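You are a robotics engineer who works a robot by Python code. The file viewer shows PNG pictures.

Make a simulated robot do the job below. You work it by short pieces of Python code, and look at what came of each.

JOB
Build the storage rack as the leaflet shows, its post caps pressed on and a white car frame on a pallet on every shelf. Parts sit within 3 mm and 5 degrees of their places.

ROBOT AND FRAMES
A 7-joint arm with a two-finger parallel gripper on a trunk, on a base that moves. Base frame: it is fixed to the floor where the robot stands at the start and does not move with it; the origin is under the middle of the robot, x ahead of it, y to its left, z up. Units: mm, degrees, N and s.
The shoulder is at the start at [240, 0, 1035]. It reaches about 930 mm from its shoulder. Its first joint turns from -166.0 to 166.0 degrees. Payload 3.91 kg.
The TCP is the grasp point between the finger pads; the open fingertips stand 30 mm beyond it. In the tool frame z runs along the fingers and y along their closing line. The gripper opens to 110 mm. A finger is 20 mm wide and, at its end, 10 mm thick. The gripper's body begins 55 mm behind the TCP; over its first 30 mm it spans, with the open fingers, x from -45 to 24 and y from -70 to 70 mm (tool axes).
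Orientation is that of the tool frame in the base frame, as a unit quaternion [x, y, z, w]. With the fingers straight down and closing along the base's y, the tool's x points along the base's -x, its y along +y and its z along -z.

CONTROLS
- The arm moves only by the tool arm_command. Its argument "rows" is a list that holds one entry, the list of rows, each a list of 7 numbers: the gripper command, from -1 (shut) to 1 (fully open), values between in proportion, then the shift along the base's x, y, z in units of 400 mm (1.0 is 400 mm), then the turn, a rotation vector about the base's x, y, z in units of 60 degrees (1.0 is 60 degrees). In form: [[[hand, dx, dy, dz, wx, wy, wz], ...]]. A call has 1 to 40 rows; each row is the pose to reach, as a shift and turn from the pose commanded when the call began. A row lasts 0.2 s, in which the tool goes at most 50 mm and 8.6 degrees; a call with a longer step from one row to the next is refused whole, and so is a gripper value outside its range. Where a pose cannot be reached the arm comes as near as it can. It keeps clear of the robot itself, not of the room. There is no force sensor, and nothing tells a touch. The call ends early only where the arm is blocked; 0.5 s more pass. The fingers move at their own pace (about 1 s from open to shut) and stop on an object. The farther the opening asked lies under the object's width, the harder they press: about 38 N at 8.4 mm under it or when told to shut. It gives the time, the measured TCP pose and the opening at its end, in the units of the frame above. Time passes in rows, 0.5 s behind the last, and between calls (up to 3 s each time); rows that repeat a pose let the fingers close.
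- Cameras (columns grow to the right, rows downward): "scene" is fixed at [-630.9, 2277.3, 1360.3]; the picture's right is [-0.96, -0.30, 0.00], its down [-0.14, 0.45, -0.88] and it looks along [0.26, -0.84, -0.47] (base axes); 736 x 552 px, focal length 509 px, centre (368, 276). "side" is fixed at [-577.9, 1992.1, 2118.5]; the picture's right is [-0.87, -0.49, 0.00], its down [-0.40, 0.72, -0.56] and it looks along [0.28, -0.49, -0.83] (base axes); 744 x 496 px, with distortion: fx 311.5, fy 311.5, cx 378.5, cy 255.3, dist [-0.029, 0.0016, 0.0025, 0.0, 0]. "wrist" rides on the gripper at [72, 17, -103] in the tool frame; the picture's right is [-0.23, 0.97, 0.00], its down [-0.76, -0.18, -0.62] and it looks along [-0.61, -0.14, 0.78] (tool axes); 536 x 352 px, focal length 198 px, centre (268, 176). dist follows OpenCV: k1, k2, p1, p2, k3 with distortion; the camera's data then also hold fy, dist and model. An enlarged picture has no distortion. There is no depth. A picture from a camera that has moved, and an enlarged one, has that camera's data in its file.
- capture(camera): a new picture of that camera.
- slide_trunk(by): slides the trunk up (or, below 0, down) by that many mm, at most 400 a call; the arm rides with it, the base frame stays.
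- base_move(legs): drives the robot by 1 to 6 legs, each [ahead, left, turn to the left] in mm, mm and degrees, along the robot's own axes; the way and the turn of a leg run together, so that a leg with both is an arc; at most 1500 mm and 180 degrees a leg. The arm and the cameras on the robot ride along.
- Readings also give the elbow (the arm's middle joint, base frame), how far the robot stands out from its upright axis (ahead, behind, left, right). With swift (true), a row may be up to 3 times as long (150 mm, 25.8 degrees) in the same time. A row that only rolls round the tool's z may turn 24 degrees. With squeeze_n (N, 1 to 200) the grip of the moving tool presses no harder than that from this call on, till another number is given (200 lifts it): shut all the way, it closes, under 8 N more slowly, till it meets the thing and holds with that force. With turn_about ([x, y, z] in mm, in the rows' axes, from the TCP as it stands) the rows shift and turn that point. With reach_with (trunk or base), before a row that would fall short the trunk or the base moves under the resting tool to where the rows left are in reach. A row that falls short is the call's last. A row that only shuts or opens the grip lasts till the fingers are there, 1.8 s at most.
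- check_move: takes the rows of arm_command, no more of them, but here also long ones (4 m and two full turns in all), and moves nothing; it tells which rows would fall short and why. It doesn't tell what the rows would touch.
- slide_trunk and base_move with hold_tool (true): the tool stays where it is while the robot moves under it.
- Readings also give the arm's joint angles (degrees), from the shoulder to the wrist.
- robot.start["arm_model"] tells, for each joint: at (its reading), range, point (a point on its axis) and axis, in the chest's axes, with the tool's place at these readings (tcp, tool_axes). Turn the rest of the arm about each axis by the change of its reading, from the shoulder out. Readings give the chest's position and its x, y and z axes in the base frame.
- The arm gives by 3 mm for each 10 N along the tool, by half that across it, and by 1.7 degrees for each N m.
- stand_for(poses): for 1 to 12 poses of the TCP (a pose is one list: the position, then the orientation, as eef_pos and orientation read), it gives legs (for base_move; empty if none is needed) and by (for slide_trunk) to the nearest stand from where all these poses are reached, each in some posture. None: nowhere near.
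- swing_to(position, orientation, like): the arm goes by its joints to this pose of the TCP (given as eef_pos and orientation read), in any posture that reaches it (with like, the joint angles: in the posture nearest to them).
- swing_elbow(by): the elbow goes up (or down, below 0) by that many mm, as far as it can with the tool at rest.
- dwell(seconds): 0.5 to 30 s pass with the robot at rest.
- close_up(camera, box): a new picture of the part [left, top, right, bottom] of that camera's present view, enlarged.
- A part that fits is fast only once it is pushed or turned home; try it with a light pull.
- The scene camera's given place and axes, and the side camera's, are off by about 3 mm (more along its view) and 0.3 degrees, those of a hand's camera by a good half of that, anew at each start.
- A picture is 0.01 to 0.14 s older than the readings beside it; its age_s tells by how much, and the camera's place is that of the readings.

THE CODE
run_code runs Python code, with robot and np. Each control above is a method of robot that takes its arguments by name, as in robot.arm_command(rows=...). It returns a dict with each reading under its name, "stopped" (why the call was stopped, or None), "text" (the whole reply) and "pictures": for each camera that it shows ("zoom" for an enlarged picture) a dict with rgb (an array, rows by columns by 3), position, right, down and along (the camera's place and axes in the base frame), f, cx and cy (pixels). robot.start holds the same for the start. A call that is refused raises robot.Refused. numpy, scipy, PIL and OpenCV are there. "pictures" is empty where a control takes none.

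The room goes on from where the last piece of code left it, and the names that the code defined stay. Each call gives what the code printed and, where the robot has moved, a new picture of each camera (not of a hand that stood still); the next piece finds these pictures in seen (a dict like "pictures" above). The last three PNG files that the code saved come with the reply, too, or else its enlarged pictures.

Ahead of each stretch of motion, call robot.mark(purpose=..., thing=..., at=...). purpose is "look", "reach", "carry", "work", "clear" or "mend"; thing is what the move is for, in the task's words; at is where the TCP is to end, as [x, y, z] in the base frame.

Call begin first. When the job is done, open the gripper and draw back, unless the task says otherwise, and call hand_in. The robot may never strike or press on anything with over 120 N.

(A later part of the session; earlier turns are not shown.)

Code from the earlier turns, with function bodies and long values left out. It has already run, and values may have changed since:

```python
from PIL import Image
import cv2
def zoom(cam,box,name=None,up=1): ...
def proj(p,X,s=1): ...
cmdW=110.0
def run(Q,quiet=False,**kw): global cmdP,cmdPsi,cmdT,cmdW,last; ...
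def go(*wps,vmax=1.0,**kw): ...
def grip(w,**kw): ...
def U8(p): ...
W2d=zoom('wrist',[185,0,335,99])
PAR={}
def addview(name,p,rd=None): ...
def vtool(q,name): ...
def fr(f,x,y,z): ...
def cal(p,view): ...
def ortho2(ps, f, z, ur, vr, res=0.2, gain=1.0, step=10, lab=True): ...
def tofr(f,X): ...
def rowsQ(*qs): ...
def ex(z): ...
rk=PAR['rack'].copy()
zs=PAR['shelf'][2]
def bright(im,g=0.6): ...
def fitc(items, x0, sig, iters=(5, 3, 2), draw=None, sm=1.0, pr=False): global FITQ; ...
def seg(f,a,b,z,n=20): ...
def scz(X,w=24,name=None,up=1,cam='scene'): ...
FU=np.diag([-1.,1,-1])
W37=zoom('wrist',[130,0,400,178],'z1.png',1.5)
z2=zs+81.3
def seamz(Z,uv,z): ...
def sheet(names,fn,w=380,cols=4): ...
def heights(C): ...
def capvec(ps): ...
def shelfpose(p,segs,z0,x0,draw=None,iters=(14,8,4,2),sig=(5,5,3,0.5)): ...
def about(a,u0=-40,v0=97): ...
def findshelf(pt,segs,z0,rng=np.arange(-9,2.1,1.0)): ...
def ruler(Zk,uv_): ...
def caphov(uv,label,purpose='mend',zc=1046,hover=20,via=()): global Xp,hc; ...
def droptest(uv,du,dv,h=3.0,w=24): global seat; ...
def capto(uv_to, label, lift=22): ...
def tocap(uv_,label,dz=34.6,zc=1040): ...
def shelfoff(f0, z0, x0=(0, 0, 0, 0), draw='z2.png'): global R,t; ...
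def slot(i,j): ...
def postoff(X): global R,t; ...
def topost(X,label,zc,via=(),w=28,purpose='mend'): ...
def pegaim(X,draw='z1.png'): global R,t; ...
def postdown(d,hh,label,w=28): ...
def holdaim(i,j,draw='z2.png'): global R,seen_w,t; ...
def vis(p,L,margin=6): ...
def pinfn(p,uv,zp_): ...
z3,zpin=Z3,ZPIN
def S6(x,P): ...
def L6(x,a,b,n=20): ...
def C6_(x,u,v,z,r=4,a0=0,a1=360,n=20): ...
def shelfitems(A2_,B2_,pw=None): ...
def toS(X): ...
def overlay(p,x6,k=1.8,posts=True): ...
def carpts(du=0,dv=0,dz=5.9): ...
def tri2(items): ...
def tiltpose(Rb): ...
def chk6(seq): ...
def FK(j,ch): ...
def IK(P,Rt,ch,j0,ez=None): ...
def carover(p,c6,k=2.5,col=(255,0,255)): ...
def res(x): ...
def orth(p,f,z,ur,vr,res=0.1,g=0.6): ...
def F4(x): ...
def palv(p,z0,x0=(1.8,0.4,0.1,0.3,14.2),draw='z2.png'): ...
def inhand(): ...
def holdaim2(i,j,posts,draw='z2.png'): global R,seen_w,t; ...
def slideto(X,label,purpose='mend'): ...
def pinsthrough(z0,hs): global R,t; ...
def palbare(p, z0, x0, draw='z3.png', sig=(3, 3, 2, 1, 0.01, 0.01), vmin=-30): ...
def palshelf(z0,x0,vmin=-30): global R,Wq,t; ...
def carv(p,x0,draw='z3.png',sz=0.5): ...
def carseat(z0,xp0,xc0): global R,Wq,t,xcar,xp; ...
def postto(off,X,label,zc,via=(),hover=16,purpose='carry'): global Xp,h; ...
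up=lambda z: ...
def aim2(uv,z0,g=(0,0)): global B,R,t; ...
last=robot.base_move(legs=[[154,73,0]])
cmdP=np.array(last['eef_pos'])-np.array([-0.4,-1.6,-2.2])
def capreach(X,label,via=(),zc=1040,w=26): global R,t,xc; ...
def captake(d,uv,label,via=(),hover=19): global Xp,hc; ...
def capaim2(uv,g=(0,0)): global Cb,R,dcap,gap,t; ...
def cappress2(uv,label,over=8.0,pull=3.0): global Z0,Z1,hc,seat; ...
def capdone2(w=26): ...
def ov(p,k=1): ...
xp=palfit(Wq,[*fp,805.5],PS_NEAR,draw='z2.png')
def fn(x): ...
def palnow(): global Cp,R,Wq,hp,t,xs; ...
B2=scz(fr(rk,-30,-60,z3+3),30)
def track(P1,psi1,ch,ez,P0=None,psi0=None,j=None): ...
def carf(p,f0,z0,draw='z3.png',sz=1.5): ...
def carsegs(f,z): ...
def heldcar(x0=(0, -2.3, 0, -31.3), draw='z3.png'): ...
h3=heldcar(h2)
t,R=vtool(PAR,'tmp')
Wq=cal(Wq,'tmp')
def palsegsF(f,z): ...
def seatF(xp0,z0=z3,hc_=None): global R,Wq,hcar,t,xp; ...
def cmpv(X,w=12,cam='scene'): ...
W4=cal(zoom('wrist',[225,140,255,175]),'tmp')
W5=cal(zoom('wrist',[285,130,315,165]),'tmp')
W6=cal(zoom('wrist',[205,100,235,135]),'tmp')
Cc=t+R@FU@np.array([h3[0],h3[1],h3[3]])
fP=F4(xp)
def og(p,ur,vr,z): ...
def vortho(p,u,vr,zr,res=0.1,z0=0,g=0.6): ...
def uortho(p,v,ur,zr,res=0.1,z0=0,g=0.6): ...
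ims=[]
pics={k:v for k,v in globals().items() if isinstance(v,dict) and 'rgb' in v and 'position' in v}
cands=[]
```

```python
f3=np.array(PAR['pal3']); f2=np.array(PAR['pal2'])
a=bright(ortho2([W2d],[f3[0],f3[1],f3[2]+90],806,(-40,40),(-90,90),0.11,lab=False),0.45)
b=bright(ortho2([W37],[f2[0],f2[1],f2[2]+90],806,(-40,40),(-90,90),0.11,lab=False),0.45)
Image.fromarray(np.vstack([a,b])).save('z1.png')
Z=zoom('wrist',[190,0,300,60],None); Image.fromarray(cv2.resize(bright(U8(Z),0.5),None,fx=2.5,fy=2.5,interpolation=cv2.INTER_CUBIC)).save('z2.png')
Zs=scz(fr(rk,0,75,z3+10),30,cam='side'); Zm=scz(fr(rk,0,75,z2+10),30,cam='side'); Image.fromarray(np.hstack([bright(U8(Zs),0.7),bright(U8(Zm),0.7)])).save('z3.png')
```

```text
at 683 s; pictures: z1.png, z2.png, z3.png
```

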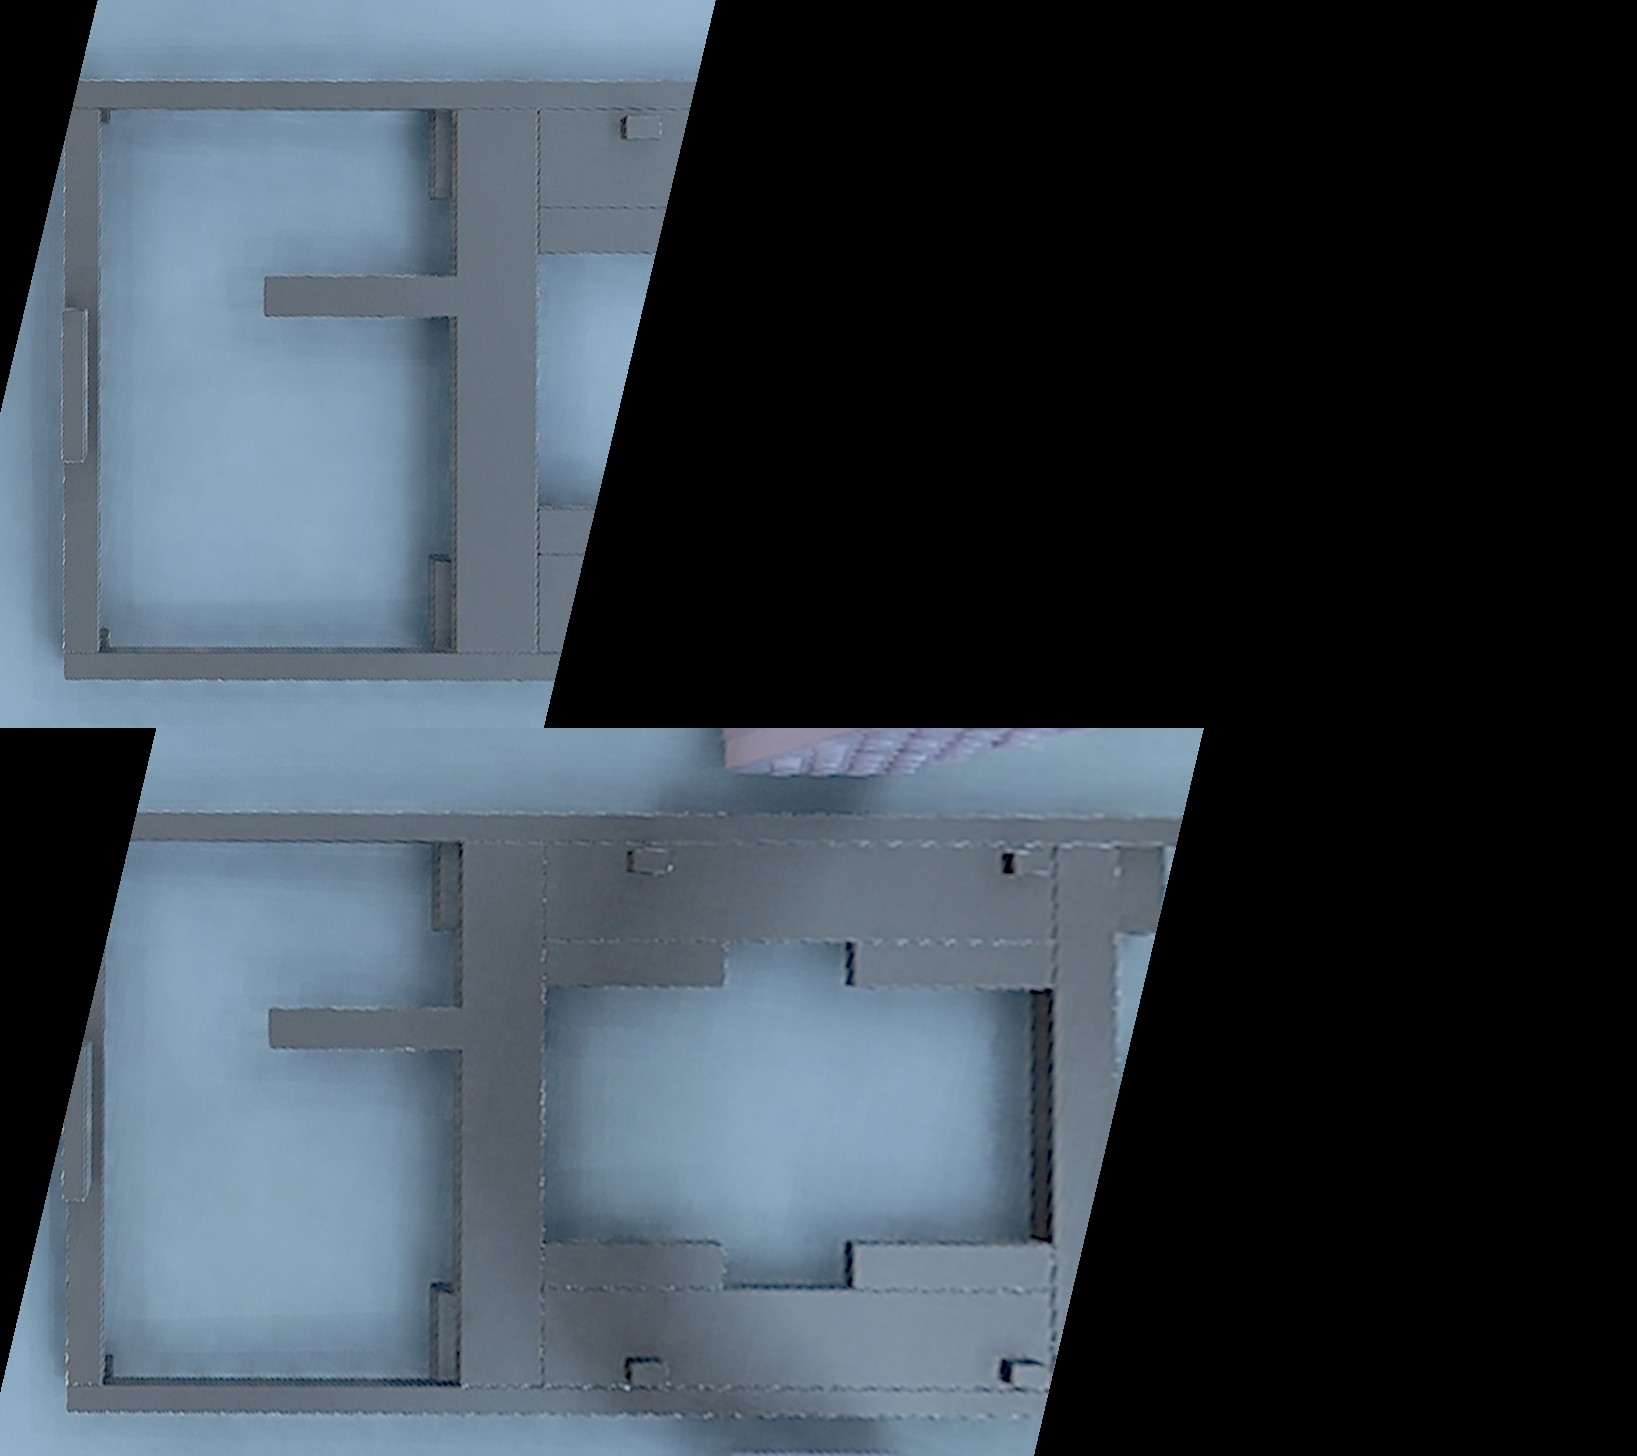

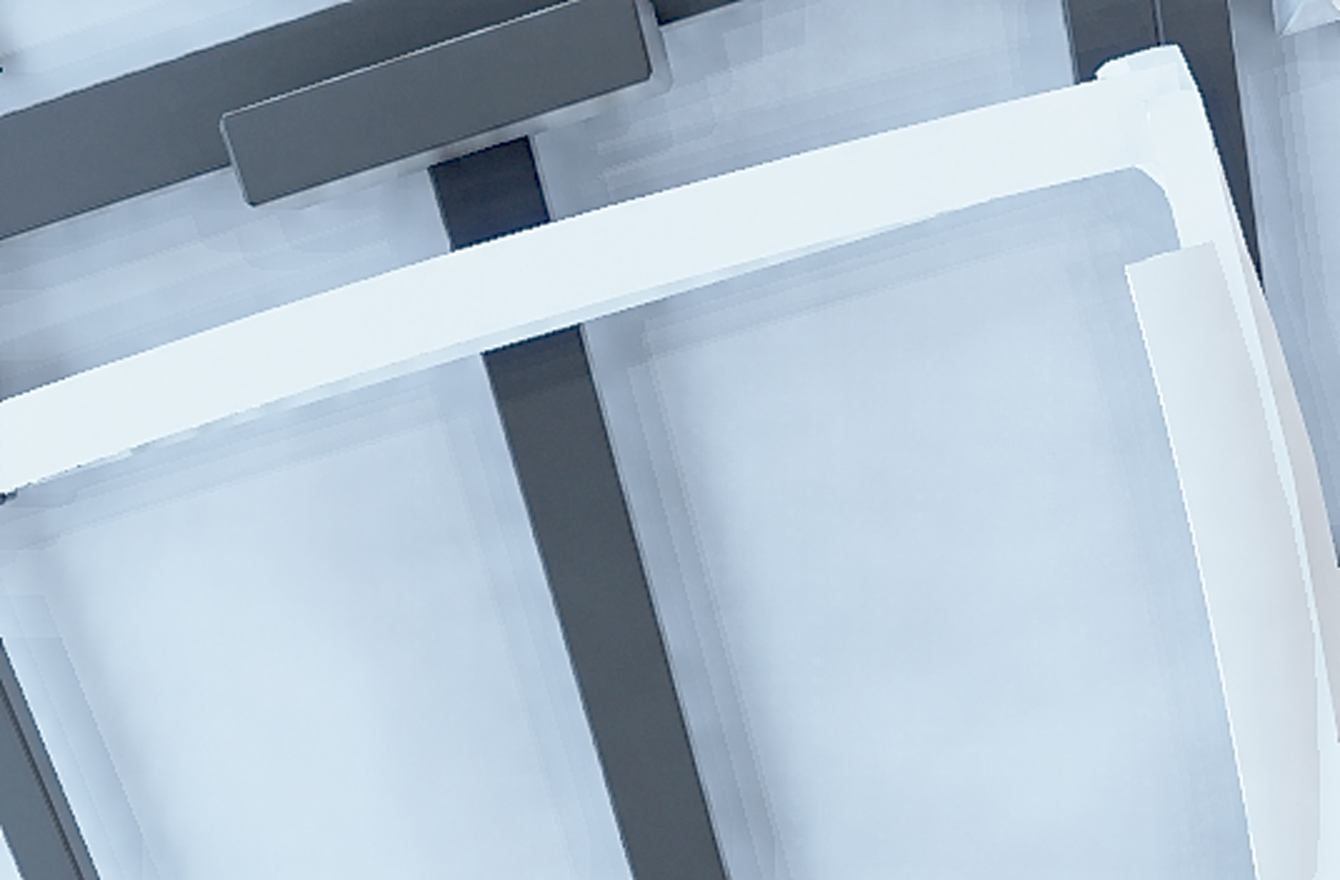

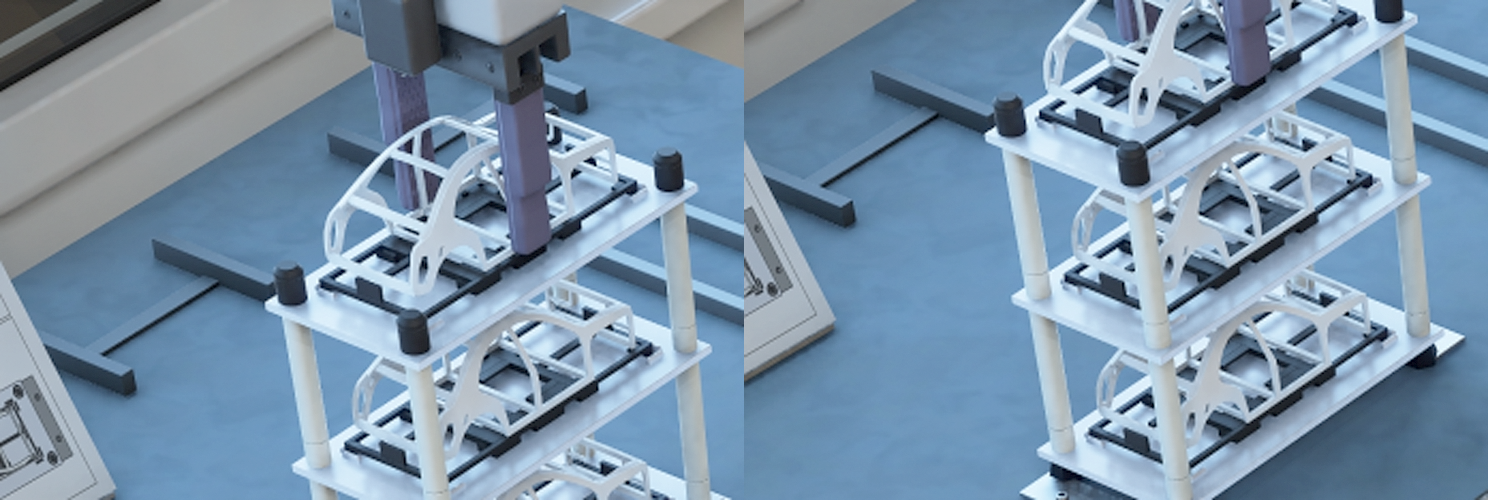

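```python
robot.mark(purpose='mend',thing='white car frame, eased off a pallet stud',at=[float(rk[0]),float(rk[1]+2),float(z3+38)])
P1=cmdP+[0,0,2.0]
run(rowsQ((P1,cmdW),(P1,69)))
def carfree(x0):
    global Wq,t,R,xp,xcf
    Wq=zoom('wrist',[180,0,340,180]); addview('tmp',Wq,last); Wq=cal(Wq,'tmp'); t,R=vtool(PAR,'tmp')
    xp=fitc([(Wq,lambda x:palsegsF(F4(x),z3+5.8+x[3]))],np.r_[xp[:3],0.4],[2,2,1,0.7],iters=(6,3,2),pr=True)
    W3=cal(zoom('wrist',[195,65,335,180]),'tmp')
    xcf=fitc([(W3,lambda x:carsegs(F4(x),z3+5.8+x[3]))],[xp[0]+x0[0],xp[1]+4.3+x0[1],xp[2]+x0[2],xp[3]+x0[3]],[2,2,1,1.5],iters=(6,4,2),draw='z3.png',pr=True)
    e=xcf-xp-[0,4.3,0,0]; print('car - seat: u %.2f v %.2f yaw %.2f height %.2f'%tuple(e),'| tcp in car',tofr(F4(xcf),t)-[0,0,z3+5.8+xcf[3]])
    ims=[]
    for z0 in (z3,z2):
        p=scz(fr(rk,-31,0,z0+8),40); ims.append(vortho(p,-31.7,(-80,80),(-2,22),0.1,z0))
    ims.append(np.hstack([uortho(scz(fr(rk,0,80,z0+10),30),80,(-40,40),(0,26),0.1,z0) for z0 in (z3,z2)]))
    Image.fromarray(np.vstack(ims)).save('z1.png'); return e
e=carfree([-0.3,0.4,0,1.5])
```

```text
t=683.8 n=2 cmd [ 846.55  157.51 1018.61] psi -277.06 | err [ 0.05 -1.01 -2.51] rot [0.43 0.38 0.16] w=68.6 elbow [659.0, -149.3, 1276.8] j [67.1, 110.3, -85.8, 132.0, -71.7, 79.3, 160.4] 
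[ 0.65  0.87 -0.26  0.07] (94, 0.28, 1.0, array([0.09, 0.11, 0.11, 0.43]))
[ 0.16  5.45 -0.12  0.64] (104, 0.19, 0.92, array([0.05, 0.07, 0.13, 0.14]))
car - seat: u -0.49 v 0.28 yaw 0.13 height 0.56 | tcp in car [ 1.25 -1.94 32.29]
at 684 s; pictures: scene, wrist, side, z3.png, z1.png
```

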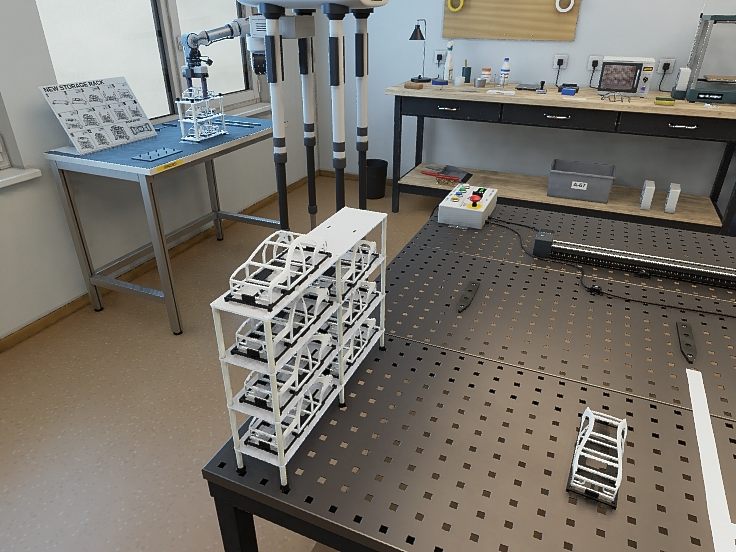

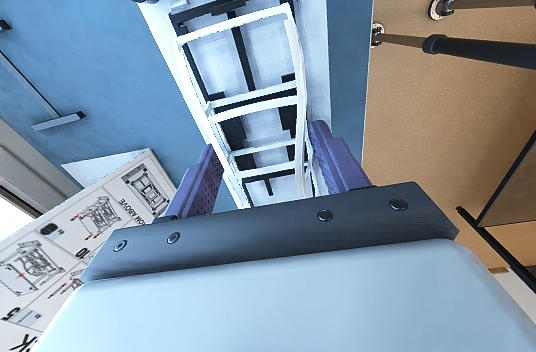

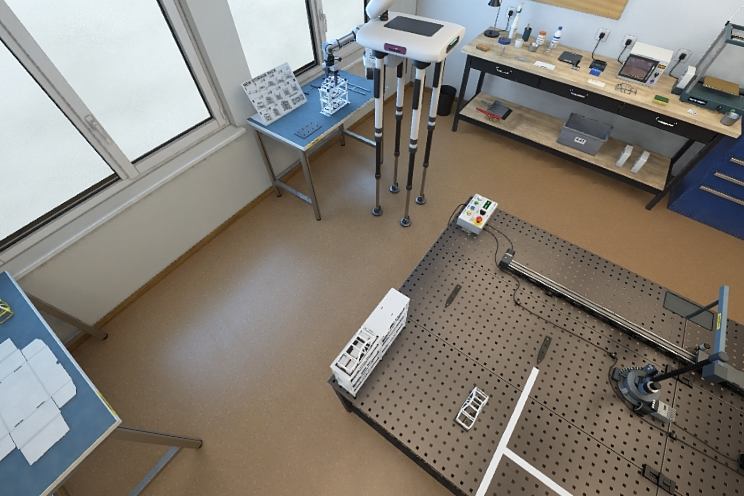

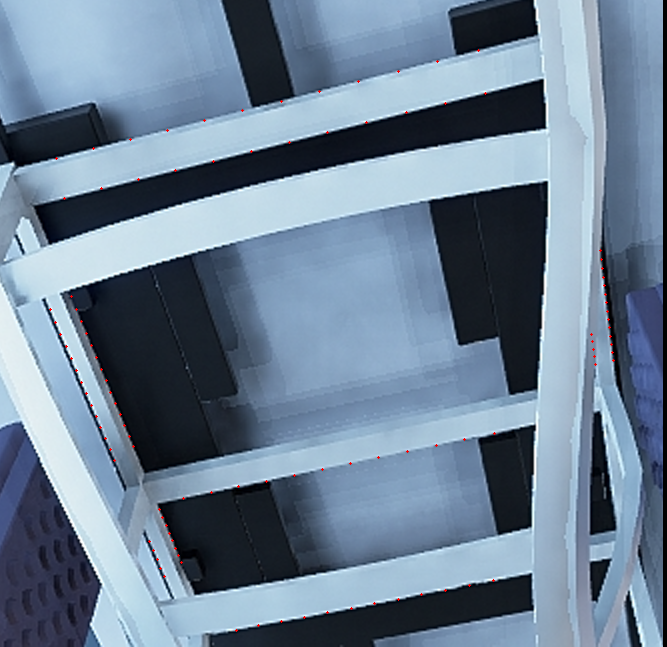

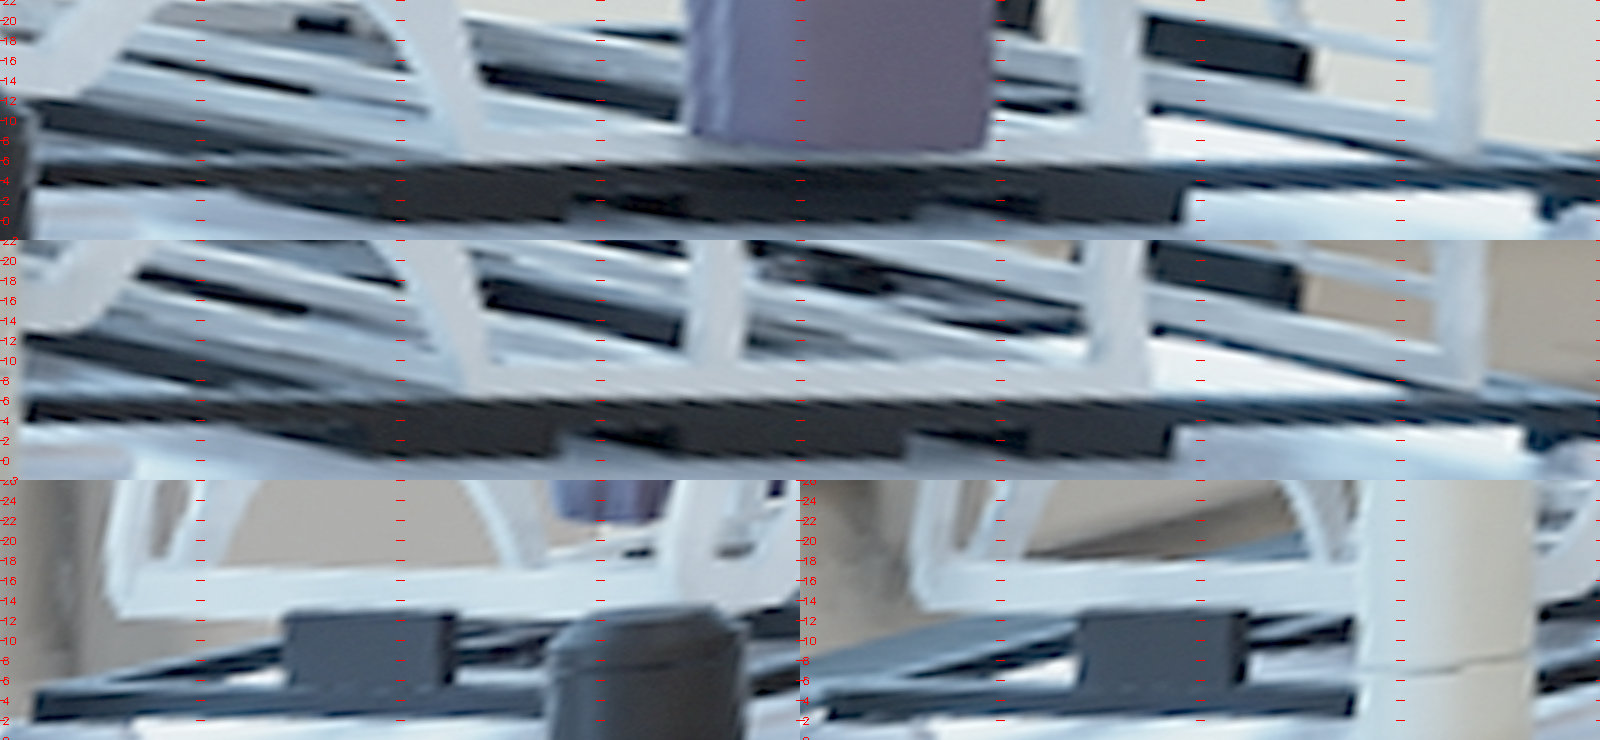

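```python
robot.mark(purpose='clear',thing='white car frame and the finished rack',at=[740.0,120.0,1130.0])
grip(92)
go(dict(P=cmdP+[0,0,14],v=0.25,r=4),dict(P=np.r_[cmdP[:2],1095],v=0.7,r=25),dict(P=[745,125,1135],psi=-262,w=100,v=0.7))
print(last['text'][-700:])
Z=scz(fr(rk,0,0,915),80); Zs=scz(fr(rk,0,0,915),70,cam='side')
Image.fromarray(cv2.resize(bright(U8(Z),0.85),None,fx=1.8,fy=1.8,interpolation=cv2.INTER_CUBIC)).save('z1.png')
Image.fromarray(cv2.resize(bright(U8(Zs),0.85),None,fx=1.8,fy=1.8,interpolation=cv2.INTER_CUBIC)).save('z2.png')
heights(dict(l=scz(fr(rk,0,107,940),36),r=scz(fr(rk,-40,-60,940),36)))
```

```text
t=684.6 n=1 cmd [ 846.55  157.51 1018.61] psi -277.06 | err [ 0.05 -1.01 -2.41] rot [0.43 0.38 0.16] w=91.8 elbow [659.0, -149.3, 1276.8] j [67.1, 110.2, -85.8, 132.0, -71.7, 79.3, 160.3] 
t=686.7 n=8 cmd [ 745.  125. 1135.] psi -262.00 | err [-0.3 -0.1 -0.6] rot [0.14 0.33 0.44] w=99.6 elbow [556.6, -182.4, 1290.4] j [84.2, 109.1, -56.6, 140.0, -52.0, 94.8, 144.5] 
time_s: 686.7
eef_pos: [744.7, 124.9, 1134.4]
orientation: [0.757, -0.653, -0.003, 0.001]
gripper_width: 99.6
joint angles: [84.2, 109.1, -56.6, 140.0, -52.0, 94.8, 144.5]
elbow: [556.6, -182.4, 1290.4]
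joints allow a turn about the tool's z of: [10.0, -330.0]
trunk travel left (down, up): [-666.0, 17.0]
robot x, y, heading: [255.3, 149.0, -0.7]
stands out: [554.0, 340.0, 340.0, 399.0]
chest position: [399.3, 149.9, 1152.1]
chest axes: [[1.0, -0.0068, 0.0], [0.0068, 1.0, 0.0], [0.0, 0.0, 1.0]]
top shelf: BL -0.34 FL -0.39 -0.48 FR -0.79 | seams BL 0.55 FL 0.5 FR 0.2
at 687 s; pictures: scene, wrist, side, z1.png, z2.png
```

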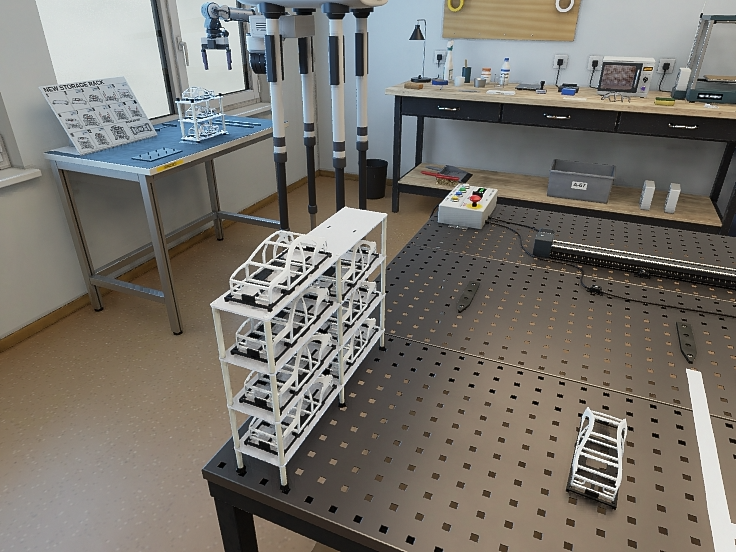

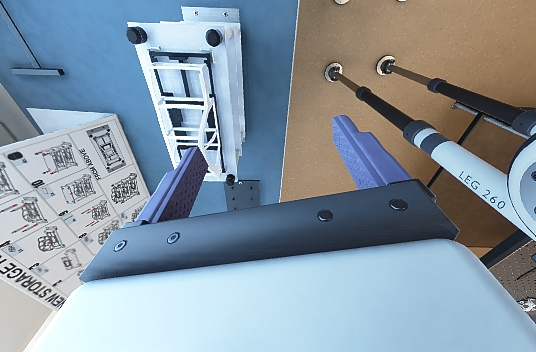

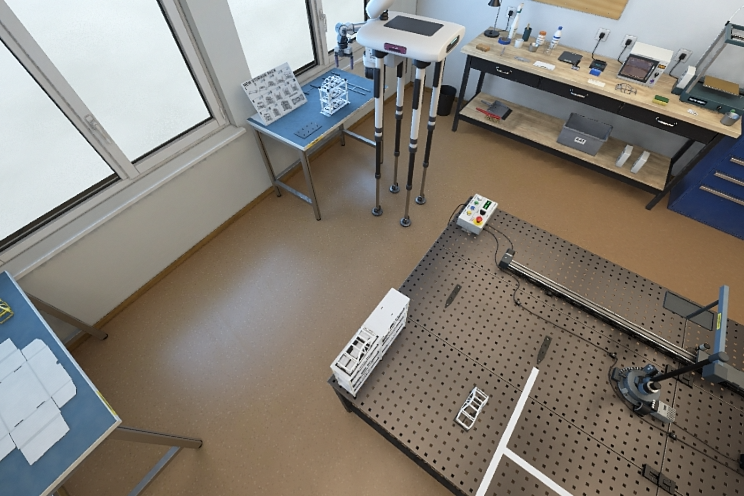

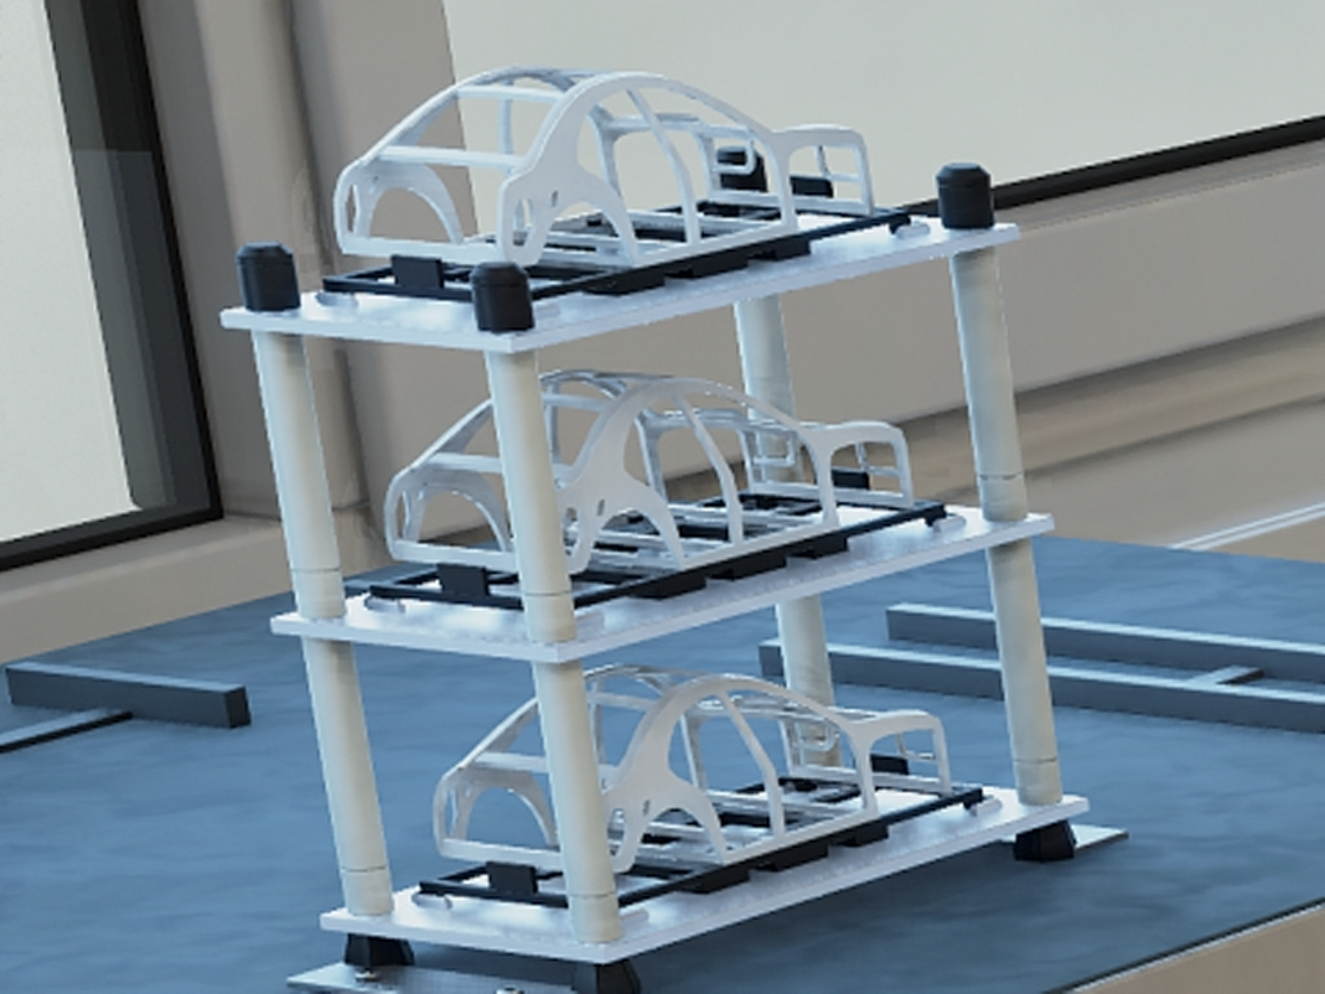

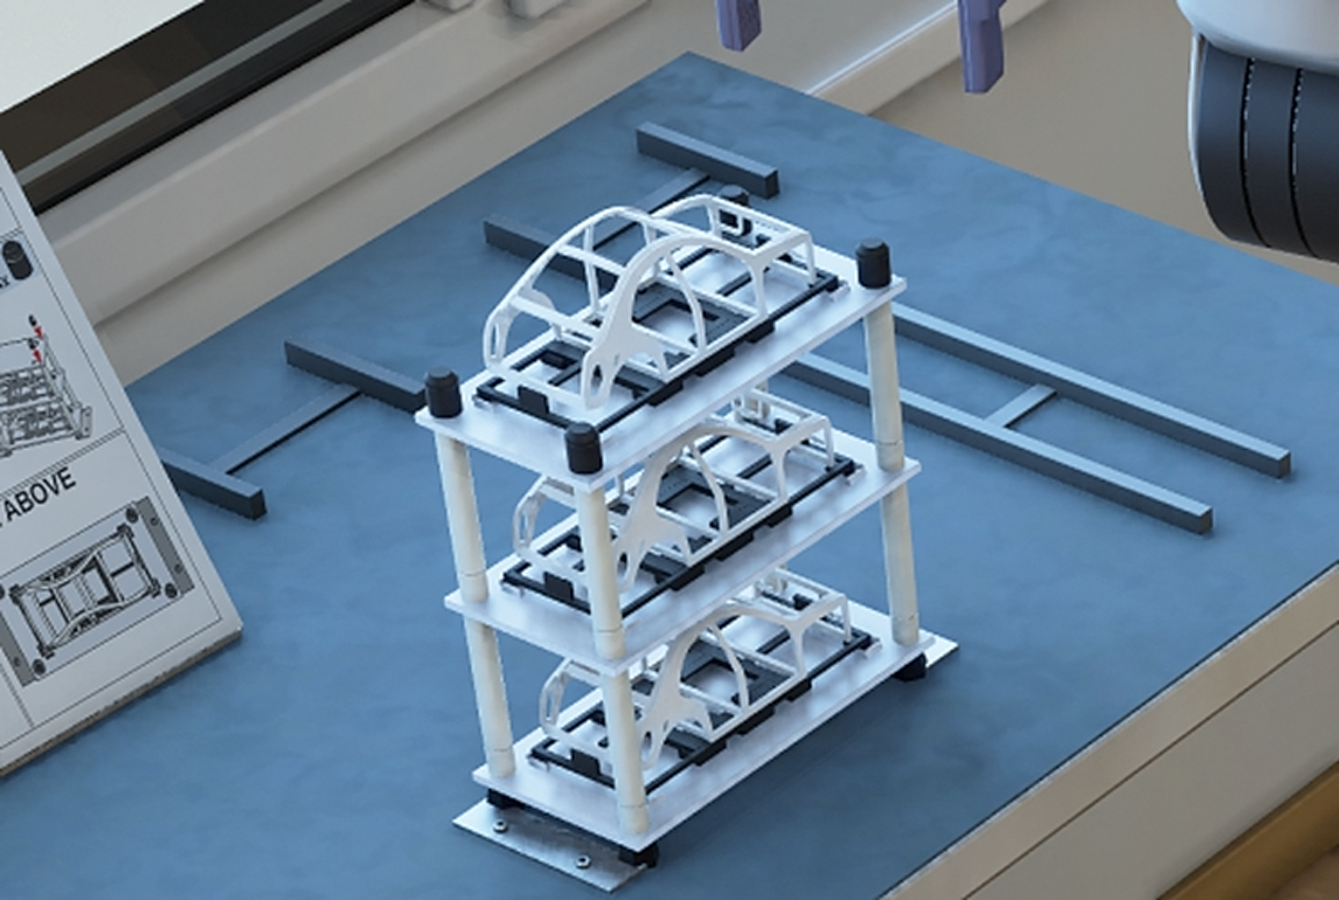

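```python
Wf=zoom('wrist',[110,0,270,200]); addview('tmp',Wf,last); Wf=cal(Wf,'tmp')
res=[]
for z0,segs in ((z3,[((-50,-85),(-50,60),0),((50,-85),(50,-20),0),((-28,-107.1),(28,-107.1),0)]),(z2,[((-50,-85),(-50,85),-4)]),(zs,[((-50,-85),(-50,85),-4)])):
    x=fitc([(Wf,lambda x:[seg(F4(x),a,b,z0+dz) for a,b,dz in segs])],[0,0,0],[3,3,2],iters=(6,3,2),pr=True,draw='z3.png' if z0==z3 else None)
ims=[]
for z0 in (z3,z2,zs):
    p=scz(fr(rk,-31,0,z0+8),46); ims.append(vortho(p,-32.9,(-115,115),(-6,24),0.14,z0))
Image.fromarray(np.vstack(ims)).save('z1.png')
L=zoom('wrist',[70,115,140,225]); Lf=cv2.resize(bright(U8(L),0.8),None,fx=1.6,fy=1.6,interpolation=cv2.INTER_CUBIC)
Zr=np.hstack([ruler(scz(fr(rk,*uv,z3),20),uv) for uv in((40,97),(-40,97),(-40,-97))]); 
Image.fromarray(bright(Zr,0.8)).save('z2.png')
```

```text
[-1.99 -1.15  0.26] (55, 0.3, 0.84, array([0.21, 0.23, 0.22]))
[-0.85 -0.    0.03] (20, 0.56, 0.75, array([0.43, 3.  , 0.37]))
[-1.29 -0.    0.11] (20, 0.2, 1.0, array([0.29, 3.  , 0.32]))
at 687 s; pictures: z3.png, z1.png, z2.png
```

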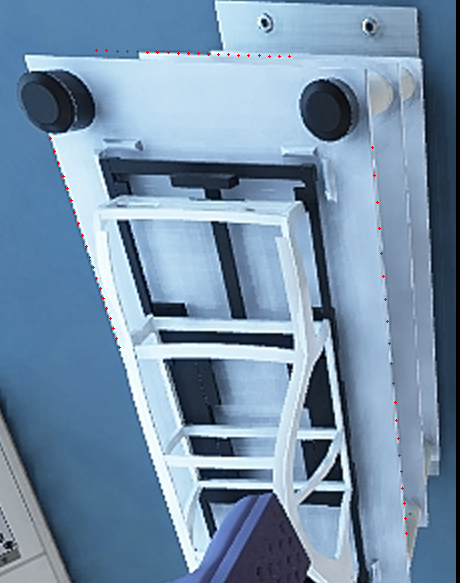

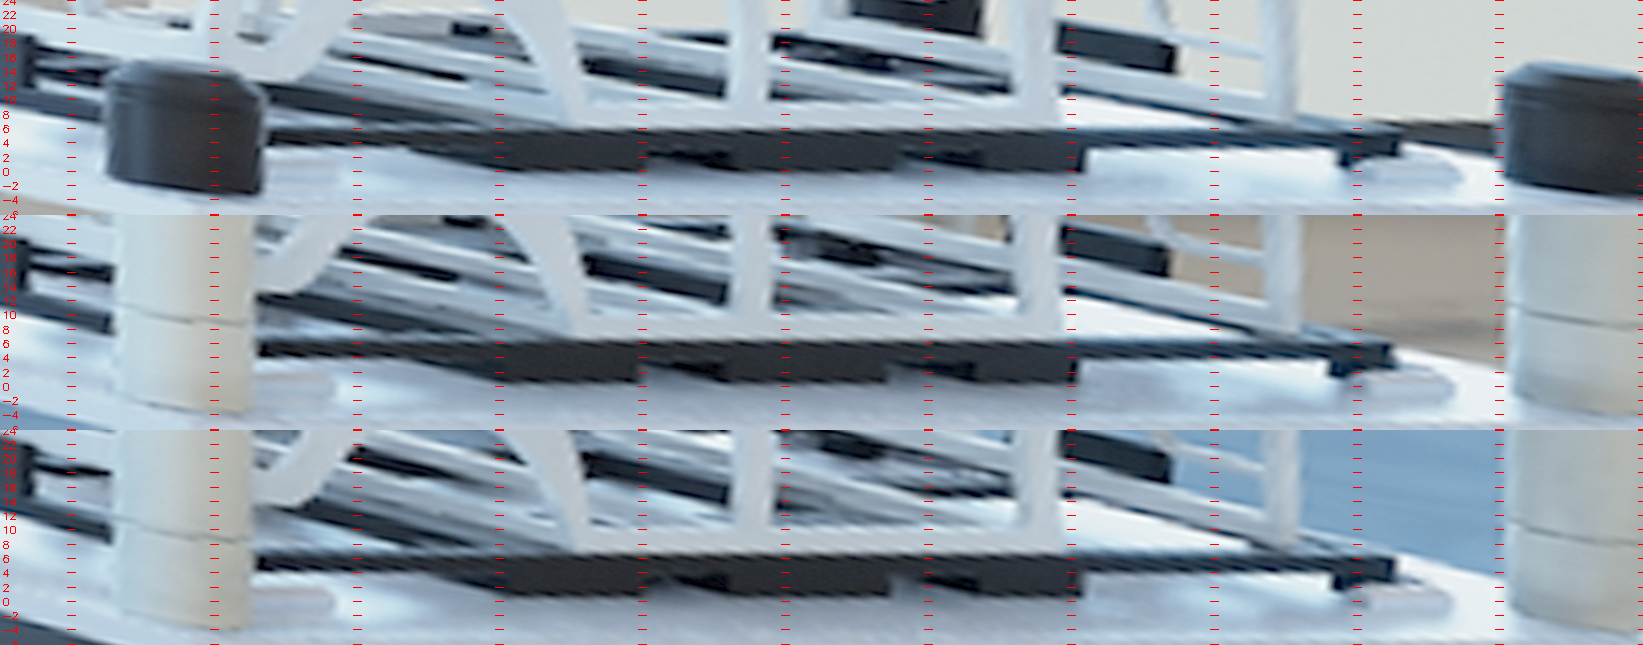

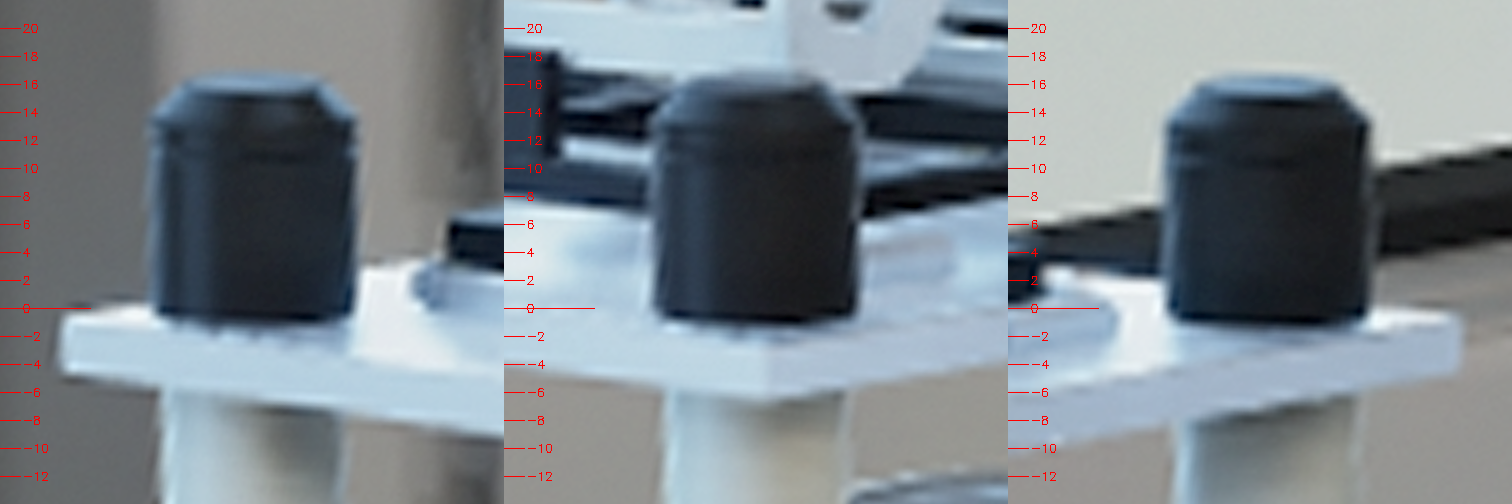

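```python
a=U8(robot.start['pictures']['side']); b=U8(robot.capture(camera='side')['pictures']['side'])
c=U8(robot.start['pictures']['scene']); d_=U8(robot.capture(camera='scene')['pictures']['scene'])
up=lambda im,box,k: cv2.resize(im[box[1]:box[3],box[0]:box[2]],None,fx=k,fy=k,interpolation=cv2.INTER_CUBIC)
r1=np.hstack([up(a,(230,40,410,170),4),up(b,(230,40,410,170),4)]); r2=np.hstack([up(c,(30,60,300,195),8/3),up(d_,(30,60,300,195),8/3)])
Image.fromarray(np.vstack([r1,r2[:,:r1.shape[1]]])).save('z1.png')
Image.fromarray(bright(ruler(scz(fr(rk,40,-97,z3),20),(40,-97)),0.7)).save('z2.png')
```

```text
at 687 s; pictures: z1.png, z2.png
```

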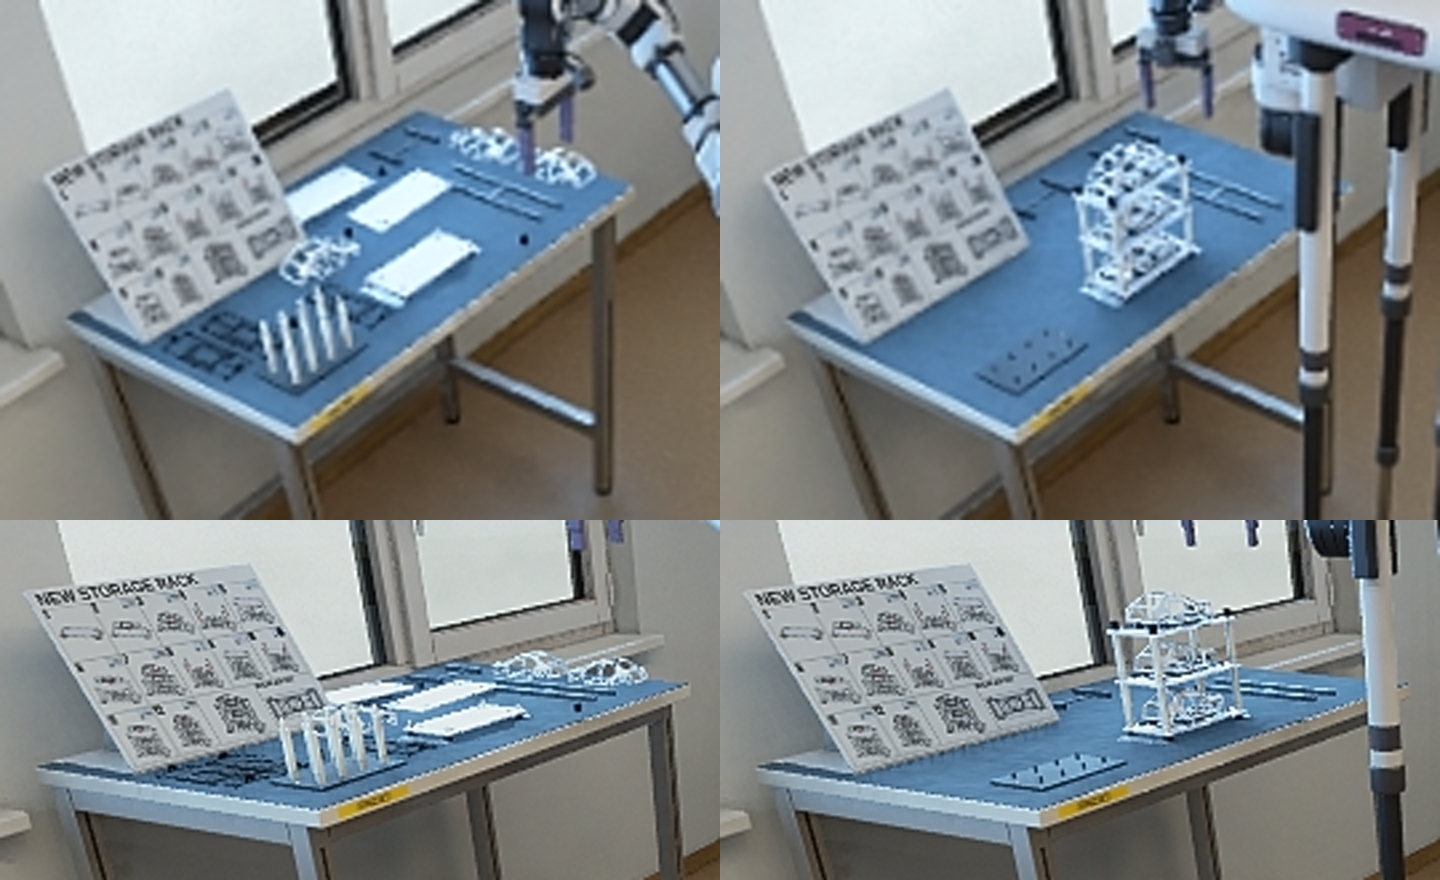

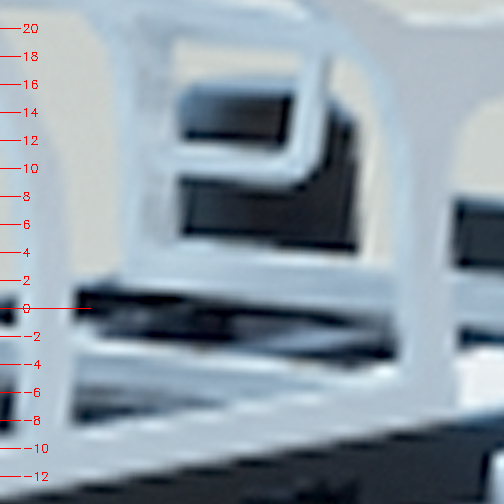

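Request:
hand_in()

```text
Handed in.
```

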